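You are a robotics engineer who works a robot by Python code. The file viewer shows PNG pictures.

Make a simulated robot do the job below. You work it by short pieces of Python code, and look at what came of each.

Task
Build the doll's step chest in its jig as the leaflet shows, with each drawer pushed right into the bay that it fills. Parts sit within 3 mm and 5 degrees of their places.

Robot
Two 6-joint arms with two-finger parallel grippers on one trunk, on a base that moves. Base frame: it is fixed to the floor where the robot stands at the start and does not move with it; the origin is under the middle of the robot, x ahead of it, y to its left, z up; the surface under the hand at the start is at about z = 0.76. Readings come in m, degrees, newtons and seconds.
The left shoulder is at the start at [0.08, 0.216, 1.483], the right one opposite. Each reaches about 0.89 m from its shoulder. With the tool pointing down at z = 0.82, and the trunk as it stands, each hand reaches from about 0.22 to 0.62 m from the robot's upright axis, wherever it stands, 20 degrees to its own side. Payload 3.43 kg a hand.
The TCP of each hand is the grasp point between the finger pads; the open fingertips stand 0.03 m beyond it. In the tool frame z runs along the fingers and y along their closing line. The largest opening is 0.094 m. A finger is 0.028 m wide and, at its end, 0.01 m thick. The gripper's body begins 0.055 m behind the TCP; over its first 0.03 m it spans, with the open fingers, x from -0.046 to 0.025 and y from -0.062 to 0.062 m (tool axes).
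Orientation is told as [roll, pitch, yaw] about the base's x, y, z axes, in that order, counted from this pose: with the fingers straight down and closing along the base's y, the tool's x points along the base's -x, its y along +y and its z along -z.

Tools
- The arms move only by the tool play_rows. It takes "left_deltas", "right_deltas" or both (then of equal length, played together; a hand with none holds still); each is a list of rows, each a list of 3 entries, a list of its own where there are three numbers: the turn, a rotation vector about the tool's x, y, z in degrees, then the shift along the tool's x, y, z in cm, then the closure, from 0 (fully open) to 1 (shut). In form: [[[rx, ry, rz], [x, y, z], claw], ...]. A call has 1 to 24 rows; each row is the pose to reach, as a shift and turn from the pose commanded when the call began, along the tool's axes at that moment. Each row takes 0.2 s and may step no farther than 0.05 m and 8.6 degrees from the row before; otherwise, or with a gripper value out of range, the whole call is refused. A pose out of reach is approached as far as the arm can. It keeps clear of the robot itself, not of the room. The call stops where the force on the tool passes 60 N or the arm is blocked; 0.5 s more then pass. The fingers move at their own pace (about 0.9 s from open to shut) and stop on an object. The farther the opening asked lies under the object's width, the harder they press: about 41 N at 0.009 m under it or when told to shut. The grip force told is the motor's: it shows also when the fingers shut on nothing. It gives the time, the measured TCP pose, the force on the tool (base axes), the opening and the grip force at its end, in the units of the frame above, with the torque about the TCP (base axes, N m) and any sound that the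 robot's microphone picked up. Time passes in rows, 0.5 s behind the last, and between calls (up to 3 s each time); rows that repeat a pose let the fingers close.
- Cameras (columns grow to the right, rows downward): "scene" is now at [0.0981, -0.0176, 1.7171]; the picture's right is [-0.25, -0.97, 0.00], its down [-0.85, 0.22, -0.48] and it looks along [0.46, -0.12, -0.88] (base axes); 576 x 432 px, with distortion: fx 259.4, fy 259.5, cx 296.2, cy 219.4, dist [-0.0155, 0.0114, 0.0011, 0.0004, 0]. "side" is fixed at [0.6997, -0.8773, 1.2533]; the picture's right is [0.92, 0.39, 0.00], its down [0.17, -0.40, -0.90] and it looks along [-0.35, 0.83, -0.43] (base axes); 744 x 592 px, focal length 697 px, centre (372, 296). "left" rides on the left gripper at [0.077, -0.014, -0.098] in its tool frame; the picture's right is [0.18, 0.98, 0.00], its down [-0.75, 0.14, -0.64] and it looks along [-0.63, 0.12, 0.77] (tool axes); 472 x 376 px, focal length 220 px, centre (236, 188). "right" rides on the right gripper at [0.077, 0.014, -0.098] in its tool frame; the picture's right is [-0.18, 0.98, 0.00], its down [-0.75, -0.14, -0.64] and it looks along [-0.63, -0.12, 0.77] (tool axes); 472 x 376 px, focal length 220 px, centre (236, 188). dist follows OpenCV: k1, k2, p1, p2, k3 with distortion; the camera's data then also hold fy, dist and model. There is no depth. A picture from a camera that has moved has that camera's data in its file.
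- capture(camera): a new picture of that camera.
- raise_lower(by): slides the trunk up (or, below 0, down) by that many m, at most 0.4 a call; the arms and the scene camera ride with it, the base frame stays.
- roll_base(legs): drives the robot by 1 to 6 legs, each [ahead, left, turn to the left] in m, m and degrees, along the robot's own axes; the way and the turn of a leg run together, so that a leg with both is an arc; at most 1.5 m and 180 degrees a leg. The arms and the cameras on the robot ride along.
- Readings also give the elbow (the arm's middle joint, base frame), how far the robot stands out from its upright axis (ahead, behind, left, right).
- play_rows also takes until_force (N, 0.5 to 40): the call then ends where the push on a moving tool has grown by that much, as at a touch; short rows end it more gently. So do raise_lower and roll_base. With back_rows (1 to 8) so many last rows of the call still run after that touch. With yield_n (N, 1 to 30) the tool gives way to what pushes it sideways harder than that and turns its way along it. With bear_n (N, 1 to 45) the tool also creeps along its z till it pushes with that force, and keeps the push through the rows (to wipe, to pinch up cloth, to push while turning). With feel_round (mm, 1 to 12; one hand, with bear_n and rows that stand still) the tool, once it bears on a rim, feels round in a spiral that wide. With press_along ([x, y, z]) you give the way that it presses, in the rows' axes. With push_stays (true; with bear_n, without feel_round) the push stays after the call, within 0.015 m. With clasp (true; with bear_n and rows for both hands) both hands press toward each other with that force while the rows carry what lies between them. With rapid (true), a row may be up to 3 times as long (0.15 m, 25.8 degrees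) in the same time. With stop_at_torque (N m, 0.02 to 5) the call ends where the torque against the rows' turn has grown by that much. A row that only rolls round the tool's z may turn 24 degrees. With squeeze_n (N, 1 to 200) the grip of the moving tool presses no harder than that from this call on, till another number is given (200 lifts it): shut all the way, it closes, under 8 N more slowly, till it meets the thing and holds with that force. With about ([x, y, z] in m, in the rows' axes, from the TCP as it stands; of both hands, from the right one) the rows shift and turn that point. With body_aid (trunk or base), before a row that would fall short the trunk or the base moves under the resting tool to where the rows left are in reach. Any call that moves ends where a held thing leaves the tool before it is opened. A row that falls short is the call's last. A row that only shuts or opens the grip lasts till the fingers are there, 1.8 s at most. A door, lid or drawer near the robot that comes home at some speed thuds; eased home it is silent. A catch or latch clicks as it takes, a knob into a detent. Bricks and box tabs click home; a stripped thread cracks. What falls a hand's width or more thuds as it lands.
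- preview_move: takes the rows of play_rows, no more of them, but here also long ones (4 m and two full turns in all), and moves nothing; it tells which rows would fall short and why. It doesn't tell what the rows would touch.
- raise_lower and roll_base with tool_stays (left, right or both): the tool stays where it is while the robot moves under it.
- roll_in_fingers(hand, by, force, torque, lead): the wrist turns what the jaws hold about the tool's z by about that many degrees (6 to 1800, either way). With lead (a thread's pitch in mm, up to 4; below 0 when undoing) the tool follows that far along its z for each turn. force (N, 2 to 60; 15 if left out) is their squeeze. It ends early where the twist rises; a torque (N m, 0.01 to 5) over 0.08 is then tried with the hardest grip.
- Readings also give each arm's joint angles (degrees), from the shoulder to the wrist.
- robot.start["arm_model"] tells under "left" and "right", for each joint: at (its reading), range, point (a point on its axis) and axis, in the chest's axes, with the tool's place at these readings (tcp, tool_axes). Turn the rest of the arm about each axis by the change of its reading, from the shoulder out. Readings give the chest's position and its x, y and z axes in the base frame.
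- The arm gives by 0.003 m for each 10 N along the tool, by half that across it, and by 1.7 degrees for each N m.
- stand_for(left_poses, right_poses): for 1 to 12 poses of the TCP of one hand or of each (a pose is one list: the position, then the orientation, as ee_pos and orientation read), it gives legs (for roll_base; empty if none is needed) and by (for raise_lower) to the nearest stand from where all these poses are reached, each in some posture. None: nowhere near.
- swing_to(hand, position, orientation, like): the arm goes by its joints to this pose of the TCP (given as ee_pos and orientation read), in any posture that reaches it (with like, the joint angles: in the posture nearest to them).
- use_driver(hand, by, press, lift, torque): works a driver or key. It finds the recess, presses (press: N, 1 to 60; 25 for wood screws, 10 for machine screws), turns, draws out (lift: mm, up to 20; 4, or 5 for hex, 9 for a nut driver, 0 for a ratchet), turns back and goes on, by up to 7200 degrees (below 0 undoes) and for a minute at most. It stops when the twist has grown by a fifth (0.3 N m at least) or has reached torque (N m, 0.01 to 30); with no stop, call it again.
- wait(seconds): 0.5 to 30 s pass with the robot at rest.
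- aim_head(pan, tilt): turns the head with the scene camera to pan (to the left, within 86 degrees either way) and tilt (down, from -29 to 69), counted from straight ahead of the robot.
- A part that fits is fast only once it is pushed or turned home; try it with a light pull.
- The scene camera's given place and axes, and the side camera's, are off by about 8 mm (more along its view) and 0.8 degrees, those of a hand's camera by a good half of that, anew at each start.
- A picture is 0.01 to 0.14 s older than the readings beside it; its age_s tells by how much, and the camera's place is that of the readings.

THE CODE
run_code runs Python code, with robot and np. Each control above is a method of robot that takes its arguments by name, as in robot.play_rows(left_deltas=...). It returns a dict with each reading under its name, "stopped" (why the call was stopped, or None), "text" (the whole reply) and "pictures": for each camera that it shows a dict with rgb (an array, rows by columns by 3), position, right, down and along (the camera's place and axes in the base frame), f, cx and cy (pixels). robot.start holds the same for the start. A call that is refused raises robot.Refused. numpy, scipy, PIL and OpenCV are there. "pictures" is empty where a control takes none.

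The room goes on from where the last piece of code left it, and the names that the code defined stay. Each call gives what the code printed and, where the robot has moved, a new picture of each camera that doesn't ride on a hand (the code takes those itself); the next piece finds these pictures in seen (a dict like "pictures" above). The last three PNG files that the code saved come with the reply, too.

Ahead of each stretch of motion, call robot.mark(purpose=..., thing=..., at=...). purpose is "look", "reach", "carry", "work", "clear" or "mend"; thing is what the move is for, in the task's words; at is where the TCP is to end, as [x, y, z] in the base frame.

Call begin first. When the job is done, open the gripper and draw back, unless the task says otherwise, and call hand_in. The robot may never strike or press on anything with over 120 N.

Request:
begin()

```text
The code runs in /workdir/runs/start0.
clock: 0.0
left_ee_pos: [0.5275, -0.0684, 1.0829]
left_orientation: [0.0, 0.1, 0.0]
left_ft_force: [0.6, 0.0, 0.4]
left_moment: [-0.04, 0.0, -0.01]
left_width: 0.0941
left_finger_force: 0.1
left_joint angles: [-32.4, 32.1, 0.0, 81.5, 0.0, -113.6, 32.4]
left_elbow: [0.2658, 0.0945, 1.1963]
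right_ee_pos: [0.377, -0.4295, 1.0204]
right_orientation: [0.1, 0.1, 0.0]
right_ft_force: [0.6, -0.1, 0.4]
right_moment: [0.03, -0.03, 0.01]
right_width: 0.094
right_finger_force: 0.1
right_joint angles: [35.8, 4.0, 0.0, 111.1, 0.0, -115.1, -35.8]
right_elbow: [0.1286, -0.2516, 1.1229]
trunk travel left (down, up): [-0.814, 0.026]
robot x, y, heading: [-0.001, -0.0002, -0.1]
stands out: [0.581, 0.332, 0.312, 0.492]
chest position: [0.0006, 0.0003, 1.4833]
chest axes: [[1.0, 0.0, -0.0002], [0.0, 1.0, 0.0001], [0.0002, -0.0001, 1.0]]
head pan, tilt: [-14.5, 61.5]
at 0 s; pictures: scene, side
```

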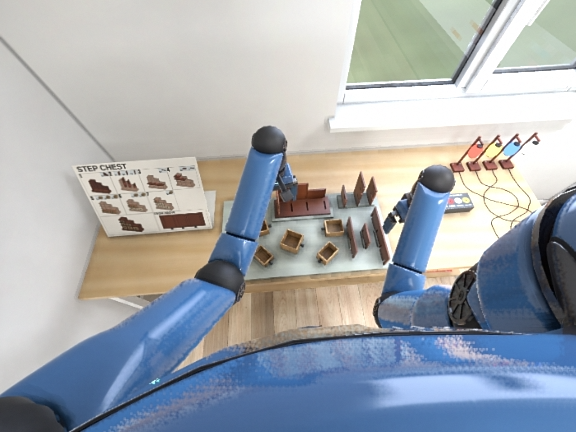

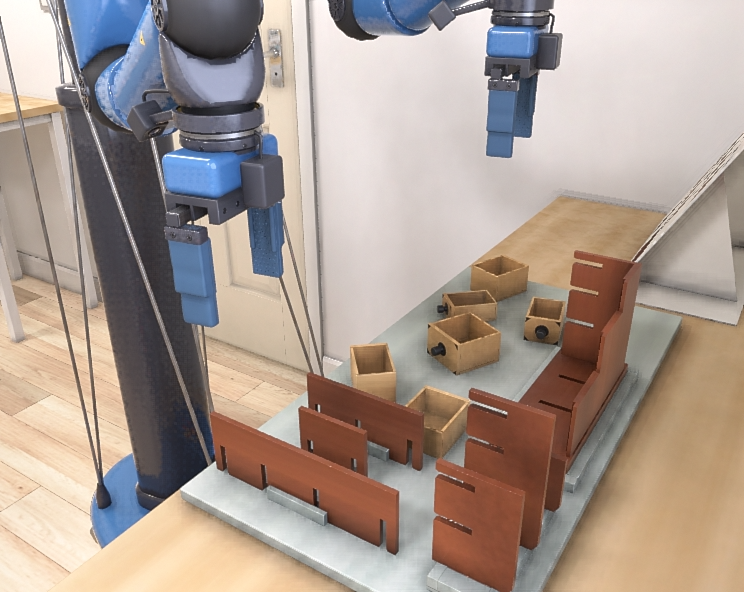

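```python
from PIL import Image
import cv2, json
print(robot.start.keys())
print({k:v for k,v in robot.start.items() if k not in ('pictures','text')})
P={}
for c in ['scene','side','left','right']:
    r=robot.capture(camera=c)
    print(r.keys())
    p=r['pictures'][c]; P[c]=p
    print(c,{k:v for k,v in p.items() if k!='rgb'})
def save(rgb,name,box=None,s=1):
    im=Image.fromarray(np.asarray(rgb).astype(np.uint8))
    if box: im=im.crop(box)
    if s!=1: im=im.resize((int(im.width*s),int(im.height*s)),Image.LANCZOS)
    im.save(name)
save(P['scene']['rgb'],'a.png',(60,145,230,250),7)
save(P['left']['rgb'],'b.png',None,2.5)
save(P['right']['rgb'],'c.png',None,2.5)
```

```text
dict_keys(['stopped', 'text', 'clock', 'left_ee_pos', 'left_orientation', 'left_ft_force', 'left_moment', 'left_width', 'left_finger_force', 'left_joint angles', 'left_elbow', 'right_ee_pos', 'right_orientation', 'right_ft_force', 'right_moment', 'right_width', 'right_finger_force', 'right_joint angles', 'right_elbow', 'trunk travel left (down, up)', 'robot x, y, heading', 'stands out', 'chest position', 'chest axes', 'head pan, tilt', 'pictures', 'arm_model'])
{'stopped': None, 'clock': 0.0, 'left_ee_pos': [0.5275, -0.0684, 1.0829], 'left_orientation': [0.0, 0.1, 0.0], 'left_ft_force': [0.6, 0.0, 0.4], 'left_moment': [-0.04, 0.0, -0.01], 'left_width': 0.0941, 'left_finger_force': 0.1, 'left_joint angles': [-32.4, 32.1, 0.0, 81.5, 0.0, -113.6, 32.4], 'left_elbow': [0.2658, 0.0945, 1.1963], 'right_ee_pos': [0.377, -0.4295, 1.0204], 'right_orientation': [0.1, 0.1, 0.0], 'right_ft_force': [0.6, -0.1, 0.4], 'right_moment': [0.03, -0.03, 0.01], 'right_width': 0.094, 'right_finger_force': 0.1, 'right_joint angles': [35.8, 4.0, 0.0, 111.1, 0.0, -115.1, -35.8], 'right_elbow': [0.1286, -0.2516, 1.1229], 'trunk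 travel left (down, up)': [-0.814, 0.026], 'robot x, y, heading': [-0.001, -0.0002, -0.1], 'stands out': [0.581, 0.332, 0.312, 0.492], 'chest position': [0.0006, 0.0003, 1.4833], 'chest axes': [[1.0, 0.0, -0.0002], [0.0, 1.0, 0.0001], [0.0002, -0.0001, 1.0]], 'head pan, tilt': [-14.5, 61.5], 'arm_model': {'left': {'at': [-32.39, 32.06, 0.0, 81.52, 0.0, -113.58, 32.39], 'range': [[-107.0, 107.0], [-66.0, 124.0], [0.0, 0.0], [2.0, 147.0], [-164.0, 164.0], [-115.0, 115.0], [-172.0, 172.0]], 'point': [[0.0797, 0.2158, 0.1021], [0.0797, 0.2158, 0.0002], [0.1284, 0.1849, -0.0919], [0.2687, 0.0959, -0.2873], [0.3598, 0.0381, -0.2805], [0.527, -0.0679, -0.1941], [0.527, -0.0679, -0.2641]], 'axis': [[-0.0002, 0.0001, 1.0], [-0.5356, -0.8444, 0.0], [0.0, 0.0, 0.0], [-0.5356, -0.8444, 0.0], [-0.7738, 0.4909, -0.4002], [-0.5356, -0.8445, -0.0001], [-0.0002, 0.0, 1.0]], 'slides': [False, False, False, False, False, False, False], 'tcp': [0.527, -0.0679, -0.3991], 'tool_axes': [[-1.0, 0.0, -0.0002], [0.0, 1.0, 0.0], [0.0002, 0.0, -1.0]]}, 'right': {'at': [35.82, 3.99, 0.0, 111.13, 0.0, -115.12, -35.81], 'range': [[-107.0, 107.0], [-66.0, 124.0], [0.0, 0.0], [2.0, 147.0], [-164.0, 164.0], [-115.0, 115.0], [-172.0, 172.0]], 'point': [[0.0797, -0.2155, 0.1021], [0.0797, -0.2155, 0.0002], [0.0858, -0.2199, -0.1082], [0.1301, -0.2519, -0.3587], [0.2175, -0.3149, -0.3491], [0.376, -0.4293, -0.2574], [0.376, -0.4293, -0.3274]], 'axis': [[0.0002, -0.0001, -1.0], [-0.5852, -0.8109, 0.0], [0.0, 0.0, 0.0], [-0.5852, -0.8109, 0.0], [0.7341, -0.5298, 0.4247], [-0.5852, -0.8109, 0.0], [0.0002, -0.0002, -1.0]], 'slides': [False, False, False, False, False, False, False], 'tcp': [0.376, -0.4294, -0.4624], 'tool_axes': [[-1.0, 0.0001, -0.0002], [0.0001, 1.0, -0.0002], [0.0002, -0.0002, -1.0]]}}}
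dict_keys(['stopped', 'text', 'taken', 'pictures'])
scene {'position': array([ 0.0981, -0.0176,  1.7171]), 'right': array([-0.2497, -0.9683,  0.    ]), 'down': array([-0.851 ,  0.2195, -0.477 ]), 'along': array([ 0.4619, -0.1191, -0.8789]), 'f': 259.4, 'cx': 296.2, 'cy': 219.4, 'fy': 259.5, 'dist': array([-0.0155,  0.0114,  0.0011,  0.0004,  0.    ]), 'model': 'radial', 'age_s': 0.05}
dict_keys(['stopped', 'text', 'taken', 'pictures'])
side {'position': array([ 0.6997, -0.8773,  1.2533]), 'right': array([0.9204, 0.3909, 0.    ]), 'down': array([ 0.1697, -0.3995, -0.9009]), 'along': array([-0.3522,  0.8292, -0.434 ]), 'f': 697.2, 'cx': 372.0, 'cy': 296.0, 'age_s': 0.046}
dict_keys(['stopped', 'text', 'taken', 'pictures'])
left {'position': array([ 0.4514, -0.0828,  1.1811]), 'right': array([-1.817e-01,  9.834e-01, -4.000e-04]), 'down': array([0.7538, 0.1395, 0.6421]), 'along': array([ 0.6315,  0.1163, -0.7665]), 'f': 220.0, 'cx': 236.0, 'cy': 188.0, 'age_s': 0.05}
dict_keys(['stopped', 'text', 'taken', 'pictures'])
right {'position': array([ 0.3001, -0.4153,  1.1179]), 'right': array([ 1.845e-01,  9.828e-01, -4.000e-04]), 'down': array([ 0.7535, -0.1412,  0.6421]), 'along': array([ 0.6311, -0.1188, -0.7666]), 'f': 220.0, 'cx': 236.0, 'cy': 188.0, 'age_s': 0.025}
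at 0 s; pictures: a.png, b.png, c.png
```

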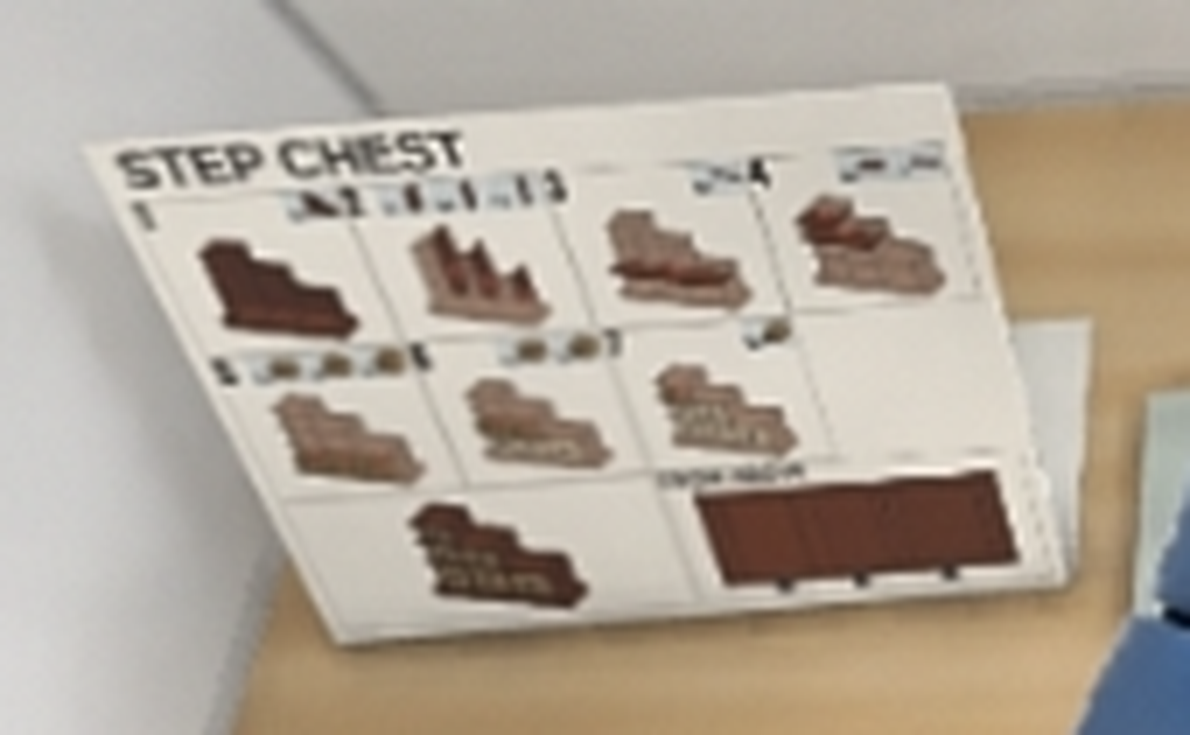

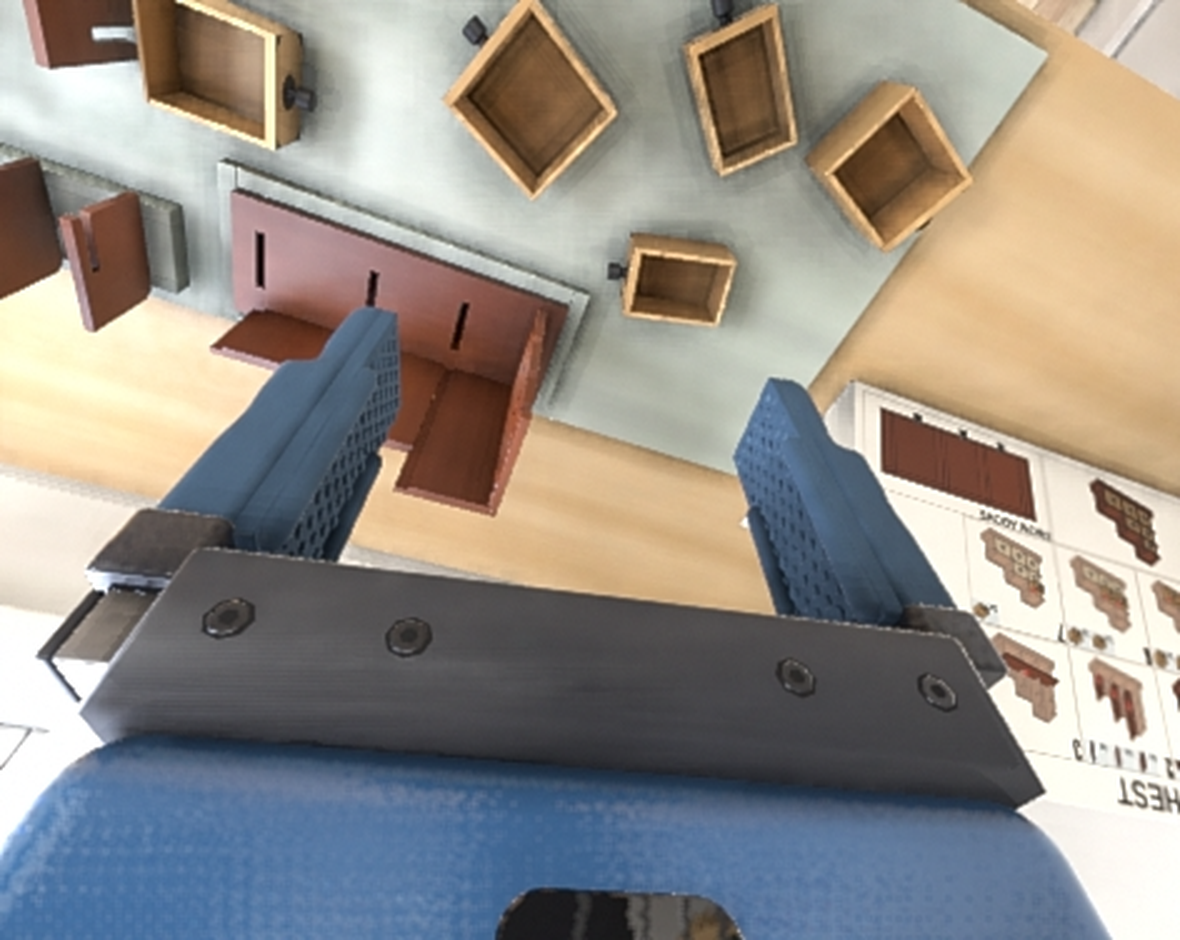

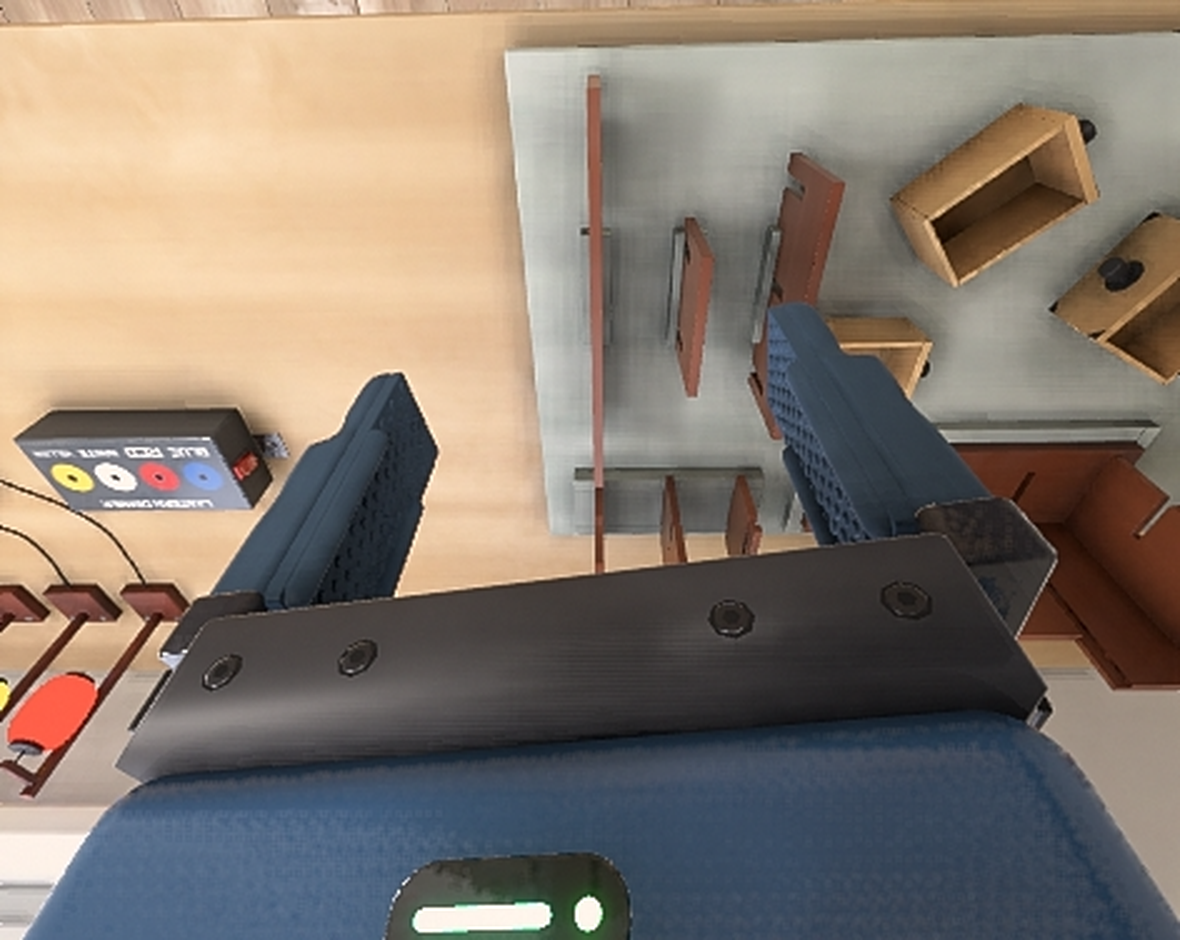

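```python
save(P['side']['rgb'],'a.png',(180,330,580,592),3.5)
save(P['side']['rgb'],'b.png',(400,230,700,500),4.5)
save(P['scene']['rgb'],'c.png',(215,160,405,290),7)
```

```text
at 0 s; pictures: a.png, b.png, c.png
```

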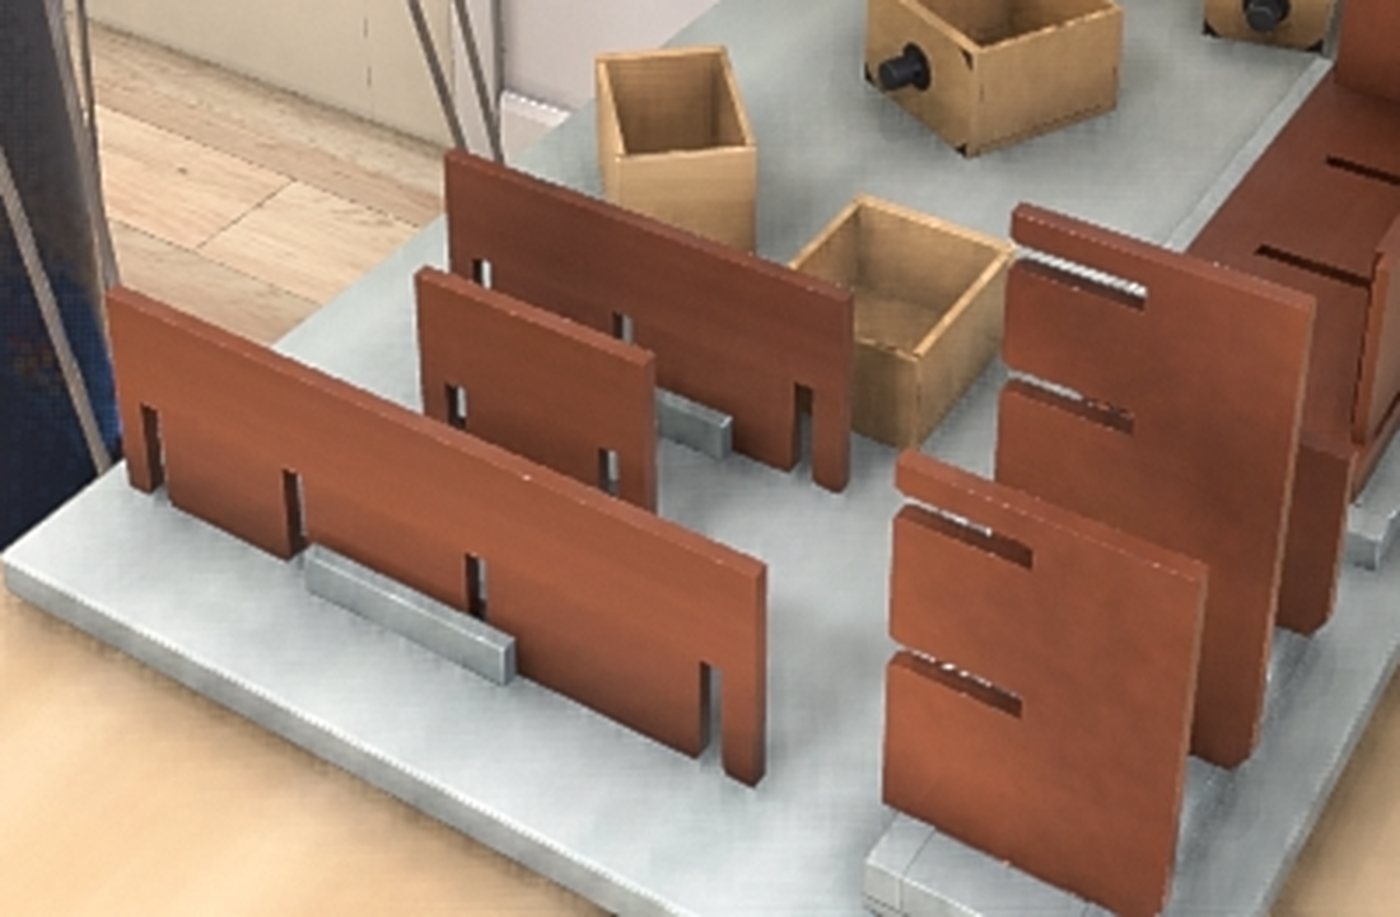

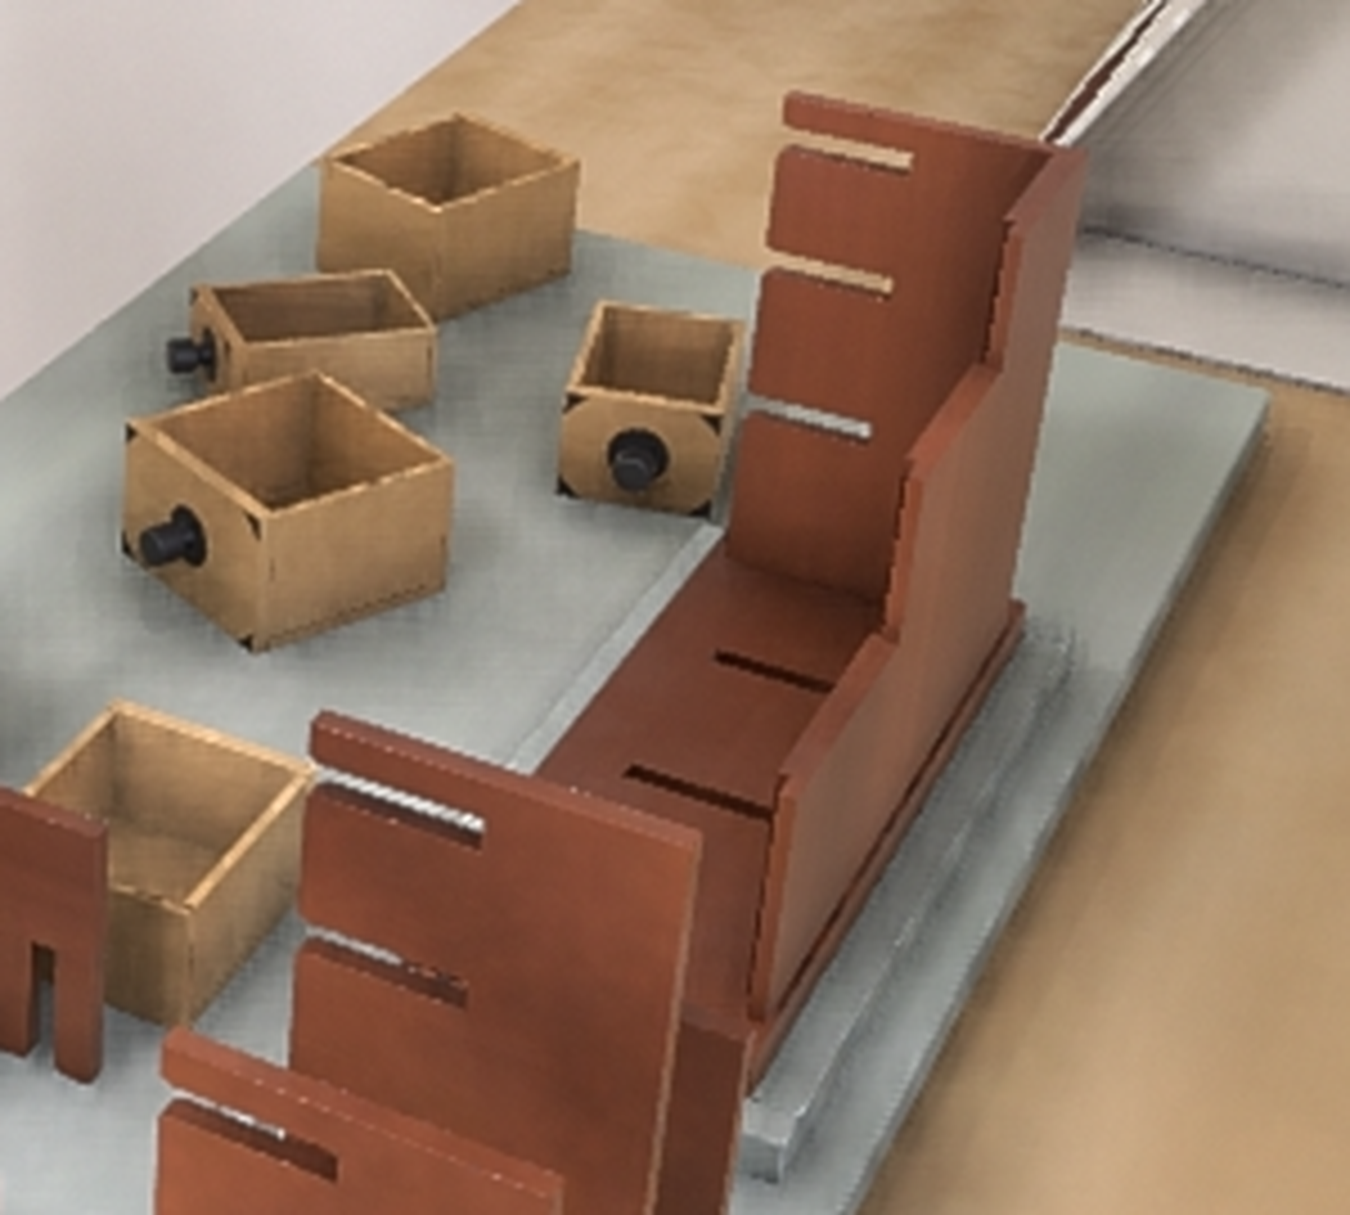

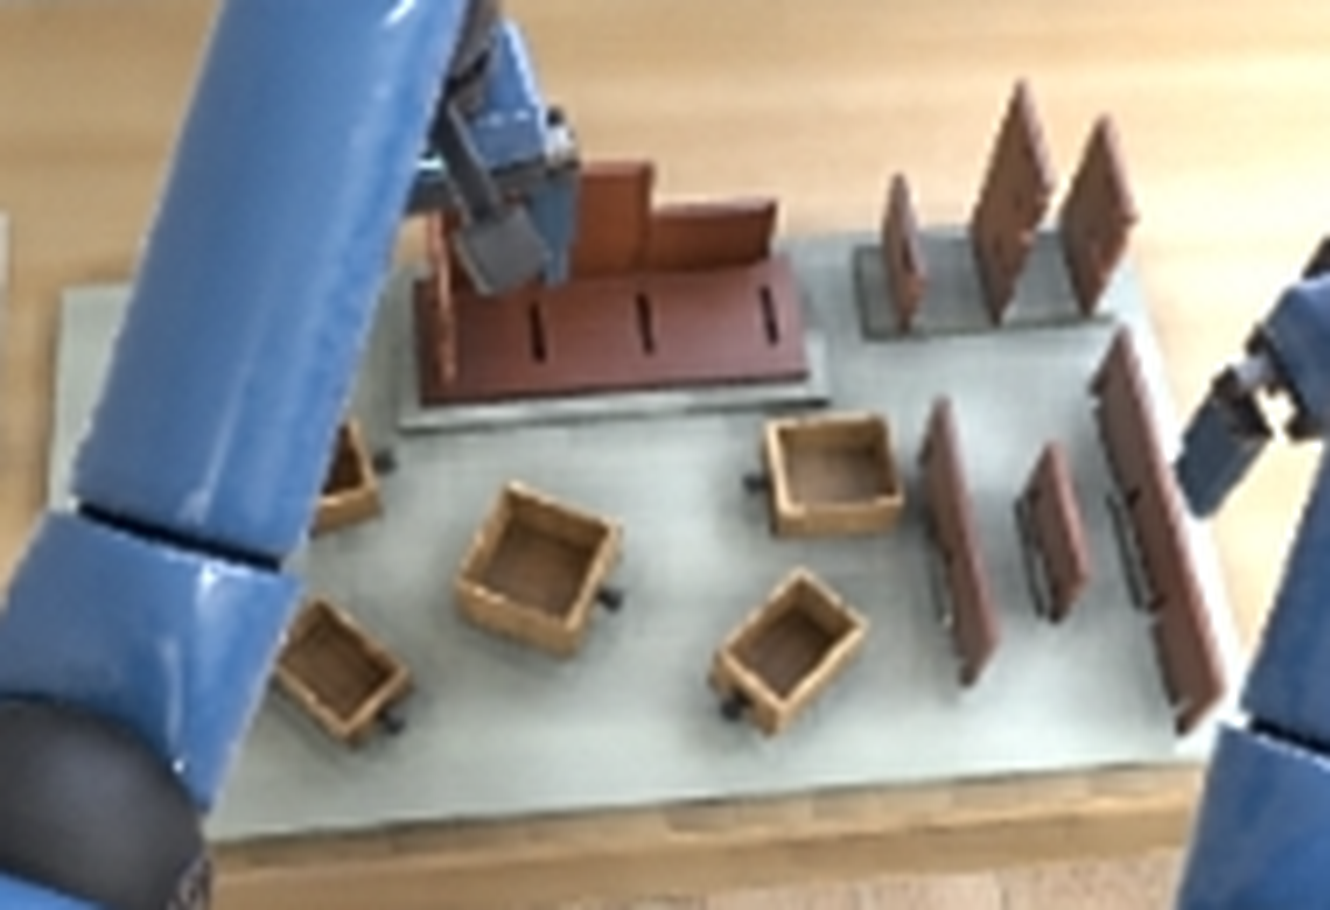

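```python
from PIL import ImageDraw
from scipy.spatial.transform import Rotation as Rot
from scipy.optimize import least_squares
np.set_printoptions(precision=4,suppress=True,linewidth=160)
def camR(p):
    R=np.array([p['right'],p['down'],p['along']],float)
    U,S,Vt=np.linalg.svd(R); return U@Vt
def proj(p,X):
    X=np.atleast_2d(np.asarray(X,float))
    c=(X-np.asarray(p['position']))@camR(p).T
    x=c[:,0]/c[:,2]; y=c[:,1]/c[:,2]
    if 'dist' in p:
        k1,k2,p1,p2,k3=p['dist']; r2=x*x+y*y
        d=1+k1*r2+k2*r2**2+k3*r2**3
        x,y=x*d+2*p1*x*y+p2*(r2+2*x*x), y*d+p1*(r2+2*y*y)+2*p2*x*y
    return np.stack([p['f']*x+p['cx'],p.get('fy',p['f'])*y+p['cy']],1)
def ray(p,uv):
    x=(uv[0]-p['cx'])/p['f']; y=(uv[1]-p['cy'])/p.get('fy',p['f'])
    if 'dist' in p:
        x,y=cv2.undistortPoints(np.array([[[x,y]]],float),np.eye(3),np.array(p['dist'],float))[0,0]
    d=camR(p).T@np.array([x,y,1.]); return np.asarray(p['position'],float),d/np.linalg.norm(d)
def onz(p,uv,z):
    o,d=ray(p,uv); return o+d*(z-o[2])/d[2]
def tri(obs):
    A=np.zeros((3,3));b=np.zeros(3)
    for p,uv in obs:
        o,d=ray(p,uv); M=np.eye(3)-np.outer(d,d); A+=M;b+=M@o
    X=np.linalg.solve(A,b)
    return X,[np.round(proj(p,X)[0]-np.array(uv),1).tolist() for p,uv in obs]
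def zoom(p,name,box,s,step=10,lines=None,pts=None,gamma=1.0,rot=False):
    rgb=np.asarray(p['rgb'] if isinstance(p,dict) else p).astype(float)
    if gamma!=1: rgb=255*(rgb/255)**gamma
    im=Image.fromarray(rgb.astype(np.uint8)).crop(box)
    im=im.resize((int(im.width*s),int(im.height*s)),Image.BICUBIC)
    d=ImageDraw.Draw(im)
    T=lambda u,v:((u-box[0])*s,(v-box[1])*s)
    if step:
        for u in range((box[0]//step+1)*step,box[2],step):
            d.line([T(u,box[1]),(T(u,0)[0],8)],fill=(255,0,0)); d.text((T(u,0)[0]+2,8),str(u),fill=(255,0,0))
        for v in range((box[1]//step+1)*step,box[3],step):
            d.line([T(box[0],v),(8,T(0,v)[1])],fill=(255,0,0)); d.text((10,T(0,v)[1]-5),str(v),fill=(255,0,0))
    if lines is not None:
        for L in lines:
            col=(0,255,0)
            if isinstance(L,tuple): L,col=L
            uv=proj(p,L); d.line([T(*q) for q in uv],fill=col,width=1)
    if pts is not None:
        for q in pts:
            x,y=T(*q); d.line([(x-4,y),(x+4,y)],fill=(0,255,255)); d.line([(x,y-4),(x,y+4)],fill=(0,255,255))
    im.save(name)
P0=dict(P)
zoom(P['left'],'a.png',(0,30,250,220),5.5,gamma=0.8)
zoom(P['right'],'b.png',(190,0,472,290),4.2,gamma=0.8)
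im=Image.fromarray(P['left']['rgb']).crop((330,140,472,340)).rotate(180).resize((142*6,200*6),Image.LANCZOS); im.save('c.png')
```

```text
at 0 s; pictures: a.png, b.png, c.png
```

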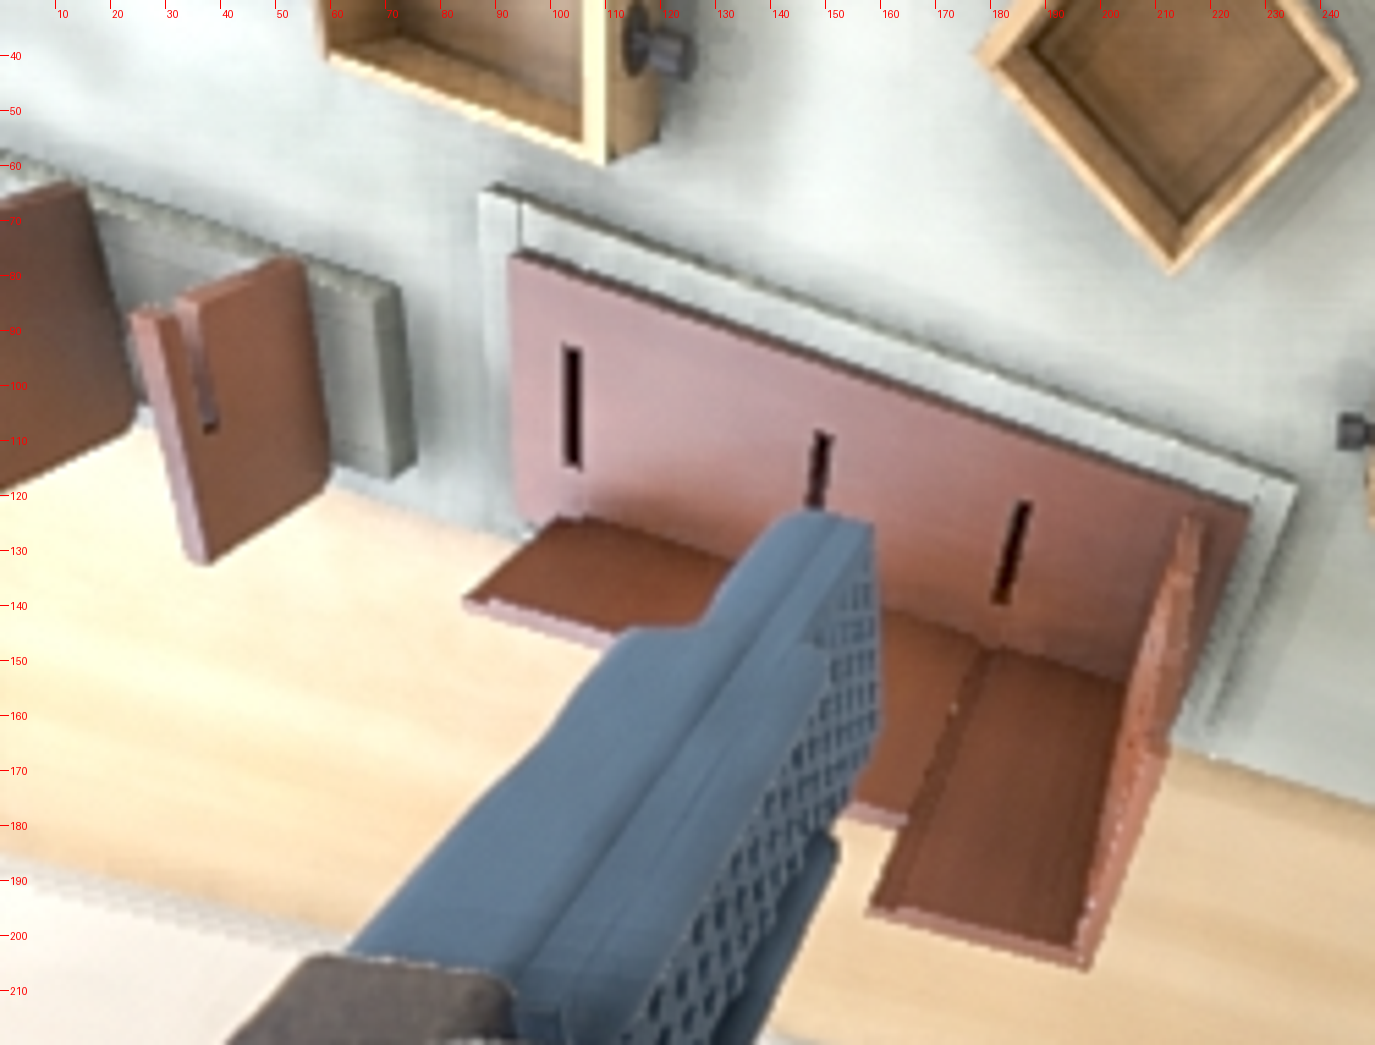

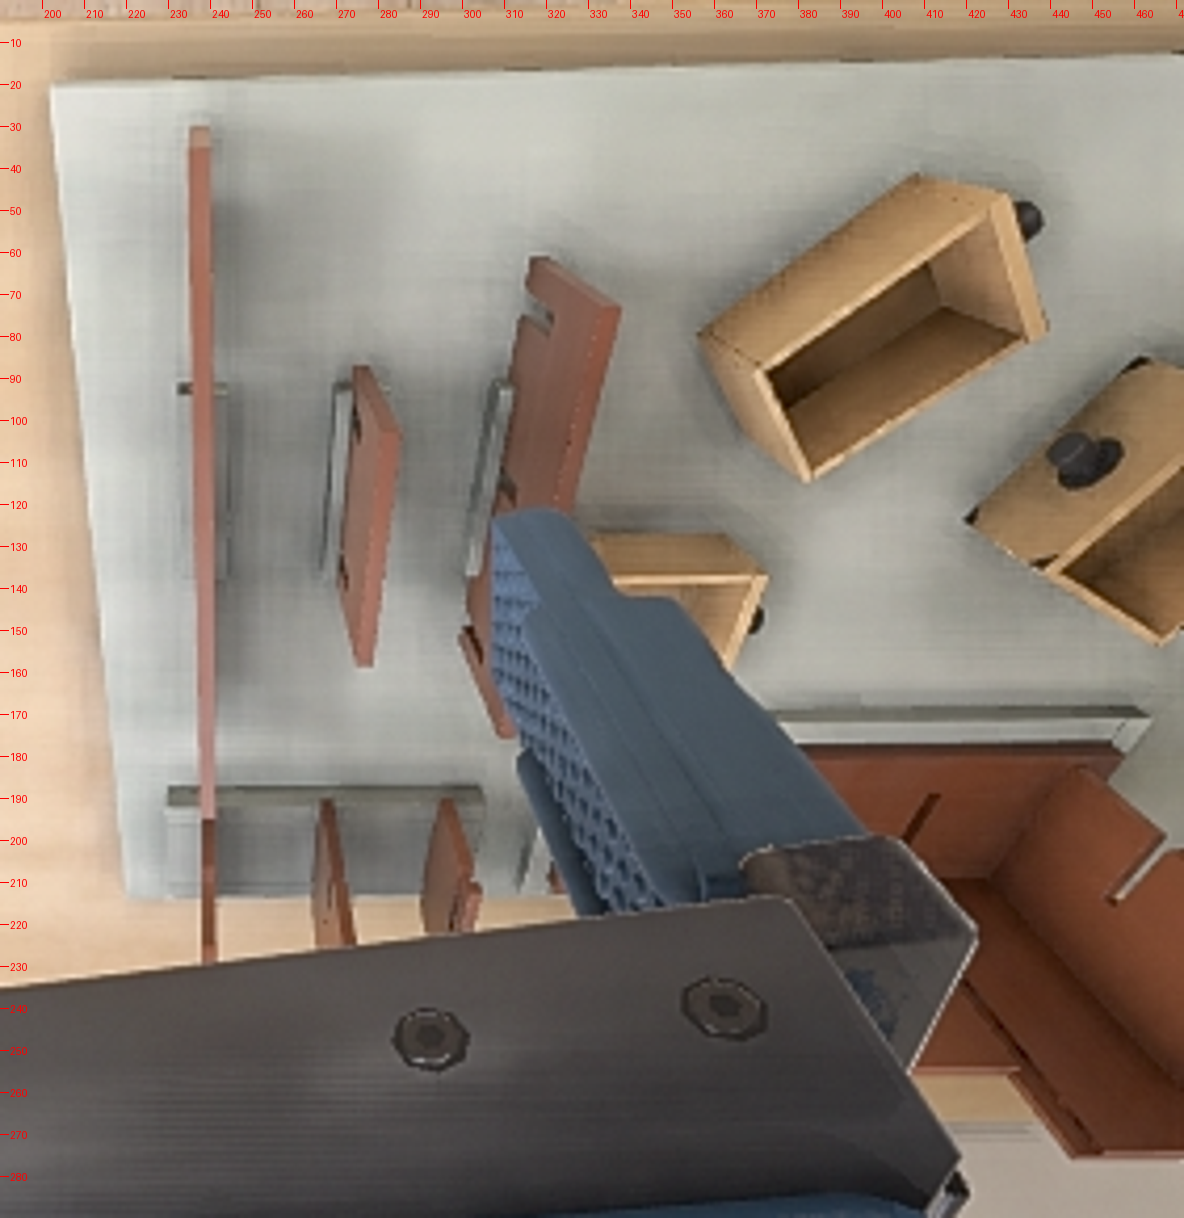

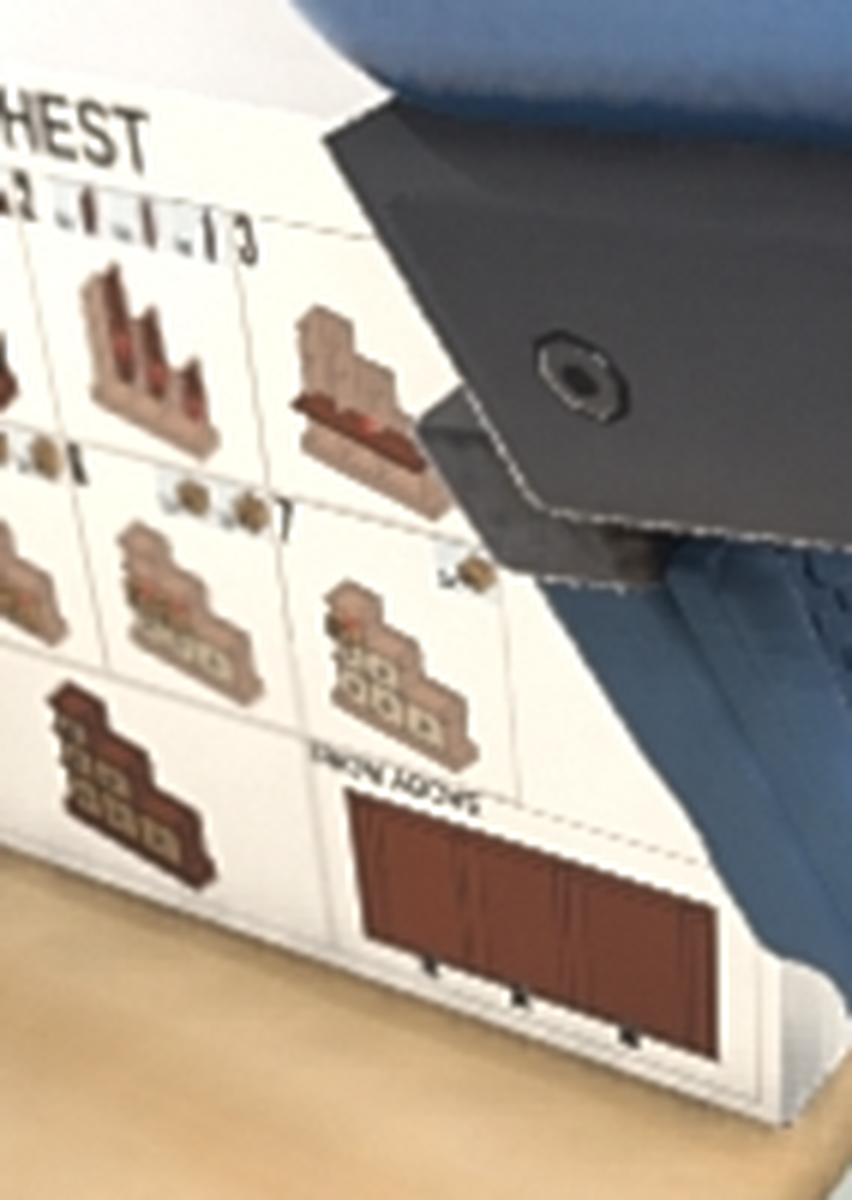

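```python
zoom(P['side'],'a.png',(175,360,435,580),5.5,gamma=0.8)
zoom(P['side'],'b.png',(400,375,600,592),6,gamma=0.8)
zoom(P['side'],'c.png',(500,240,690,500),5,gamma=0.8)
```

```text
at 0 s; pictures: a.png, b.png, c.png
```

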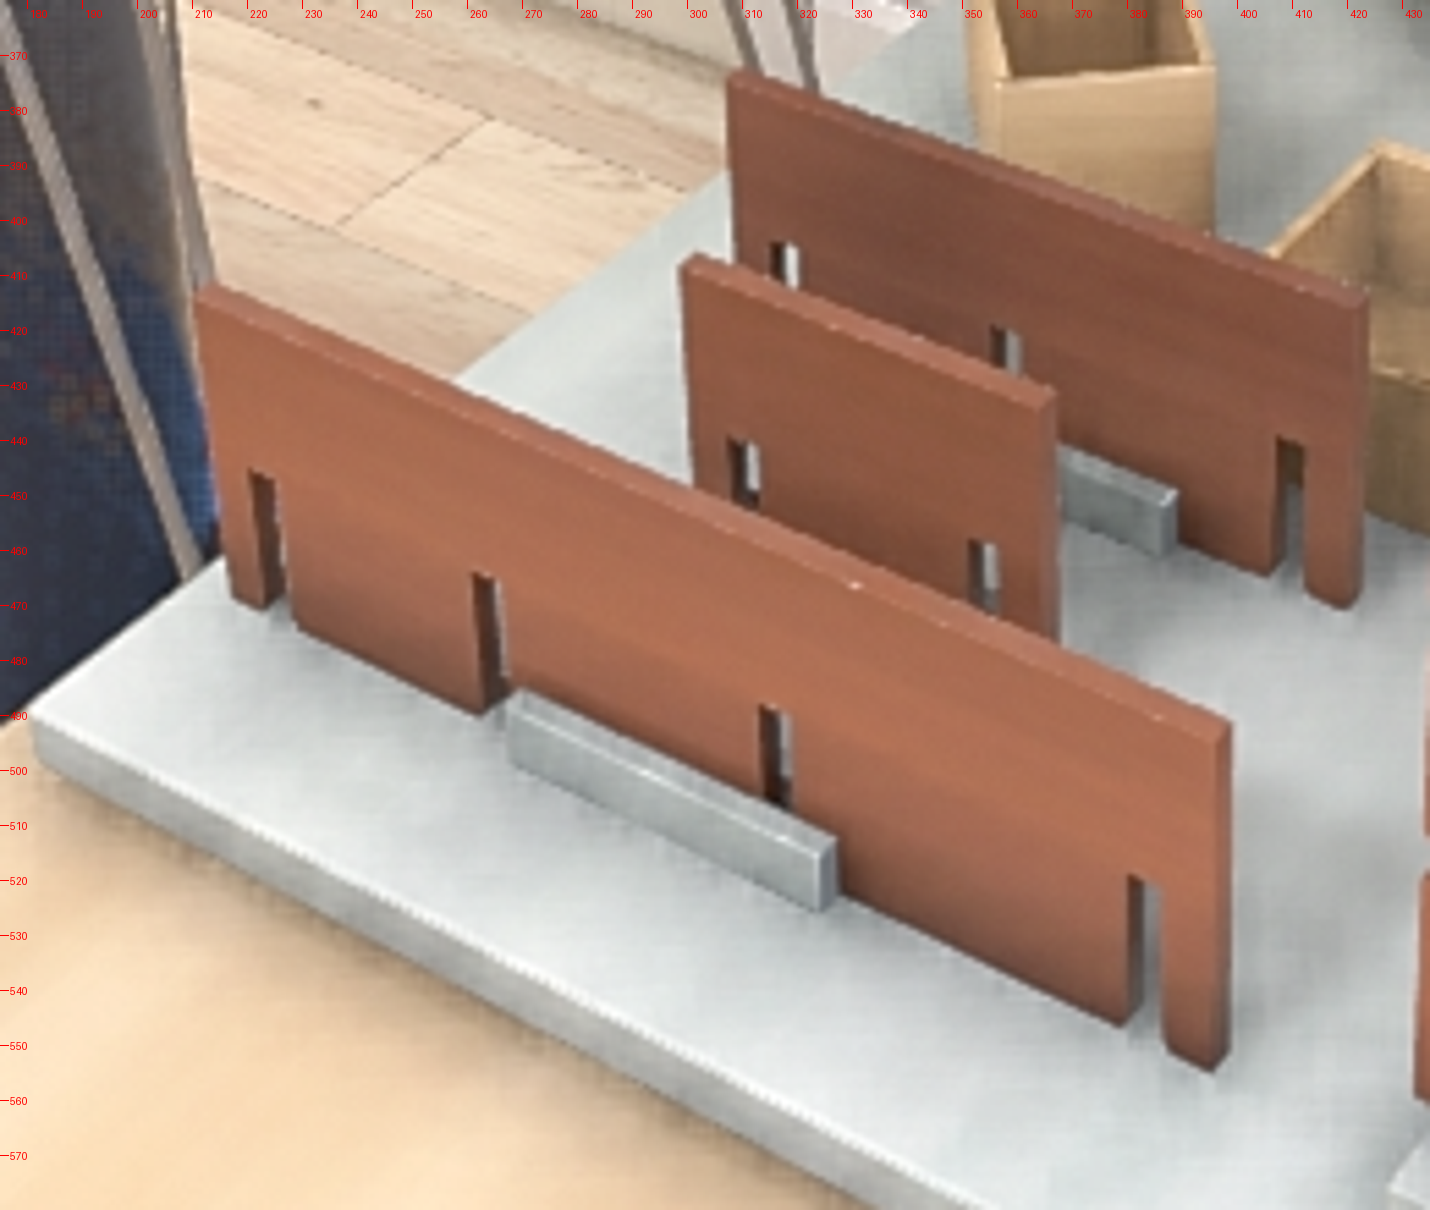

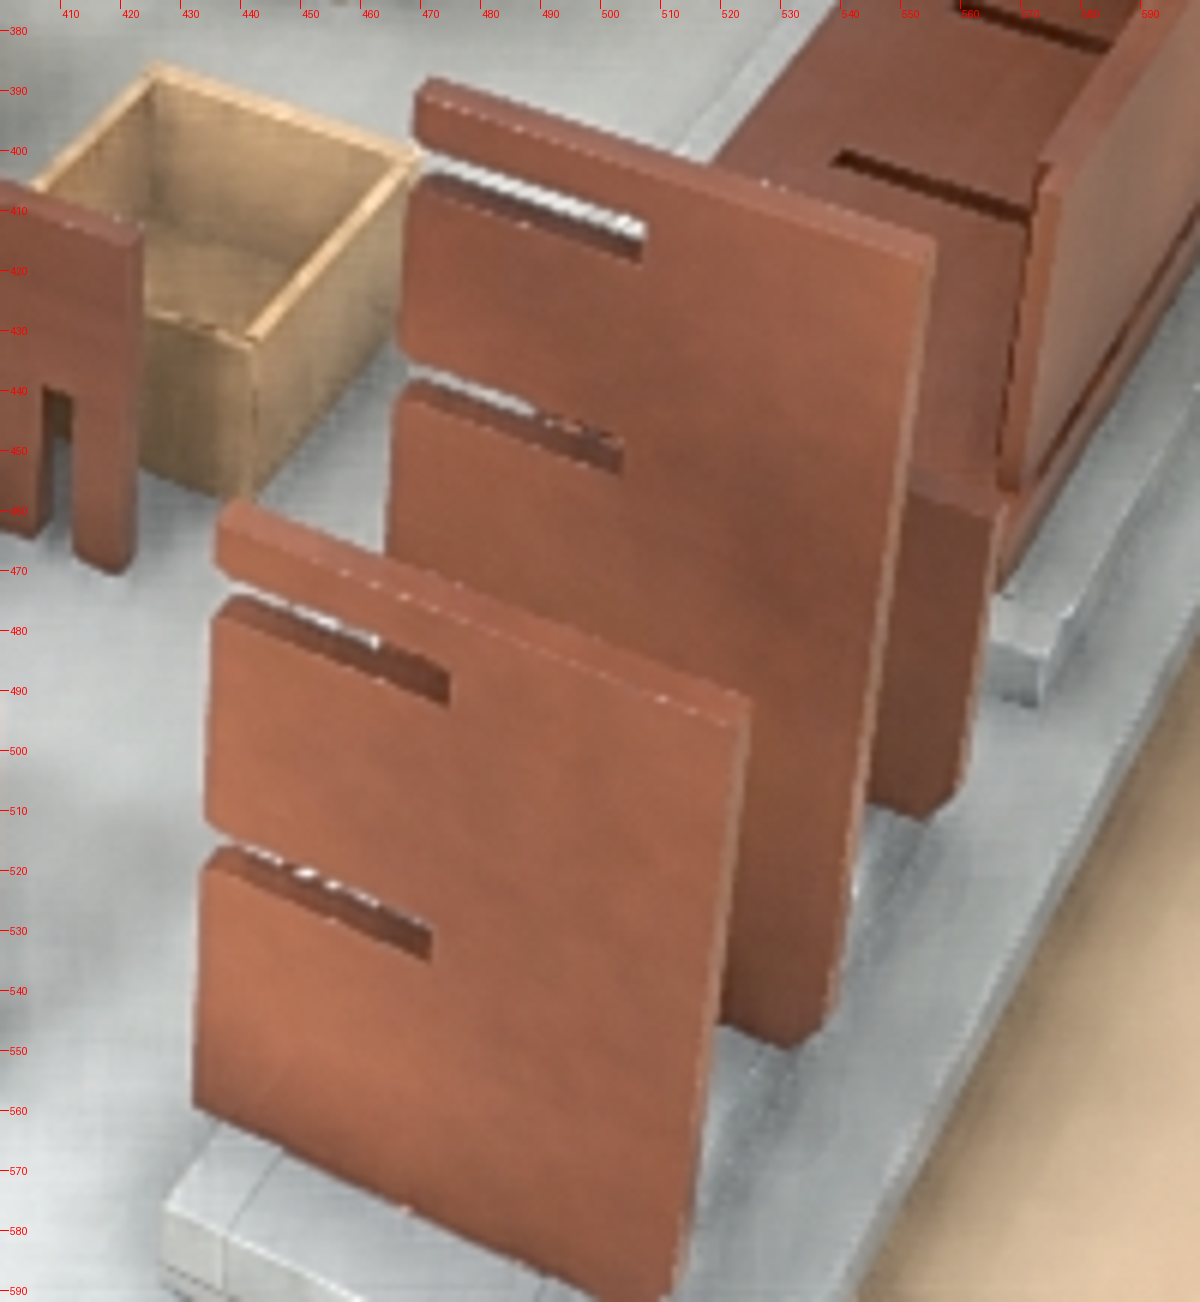

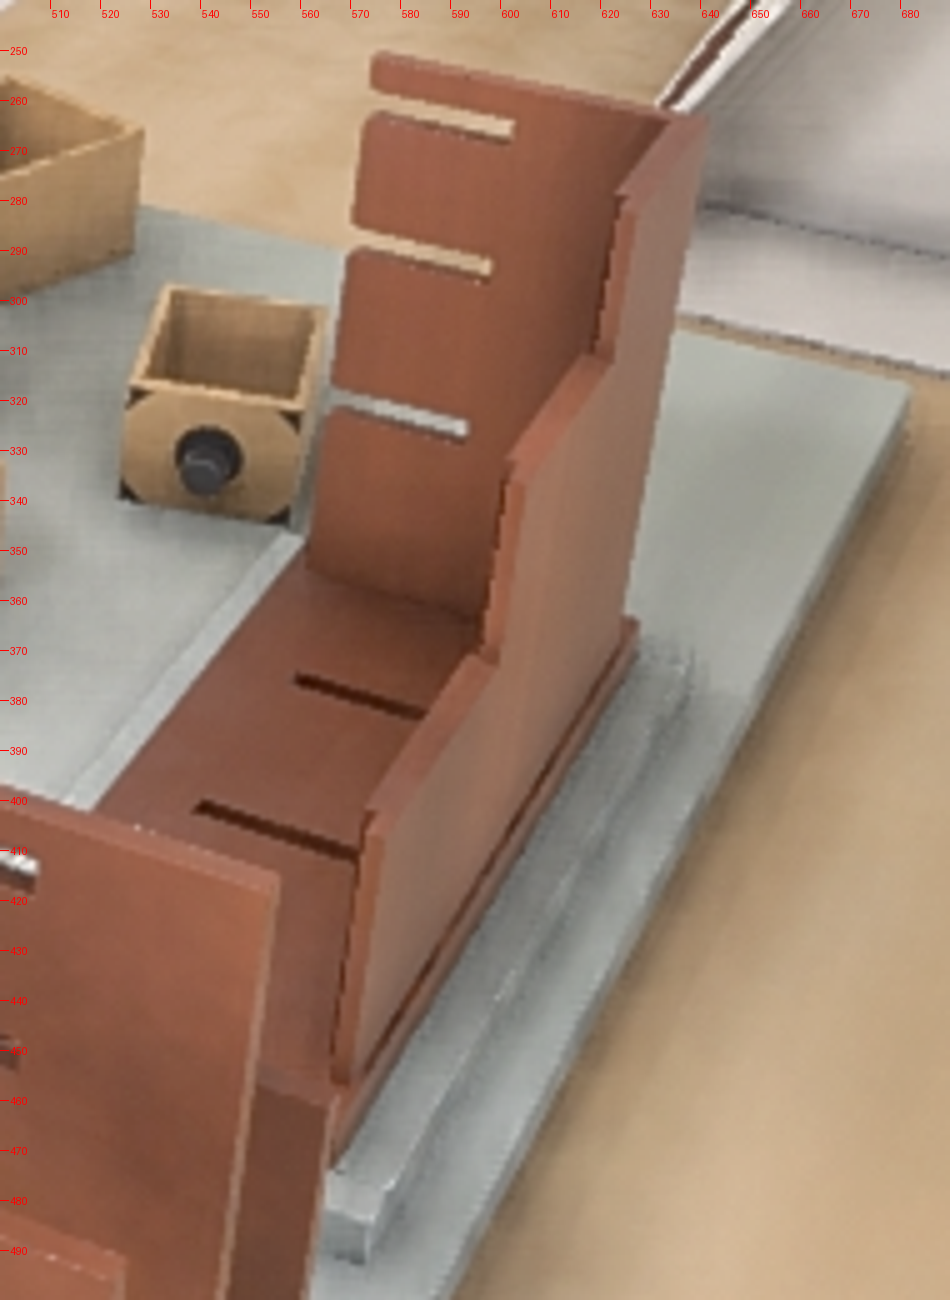

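```python
zoom(P['side'],'a.png',(340,245,580,465),5.5,gamma=0.8)
zoom(P['left'],'b.png',(170,0,430,140),5.5,gamma=0.9)
zoom(P['scene'],'c.png',(215,160,405,290),7.5,gamma=1)
```

```text
at 0 s; pictures: a.png, b.png, c.png
```

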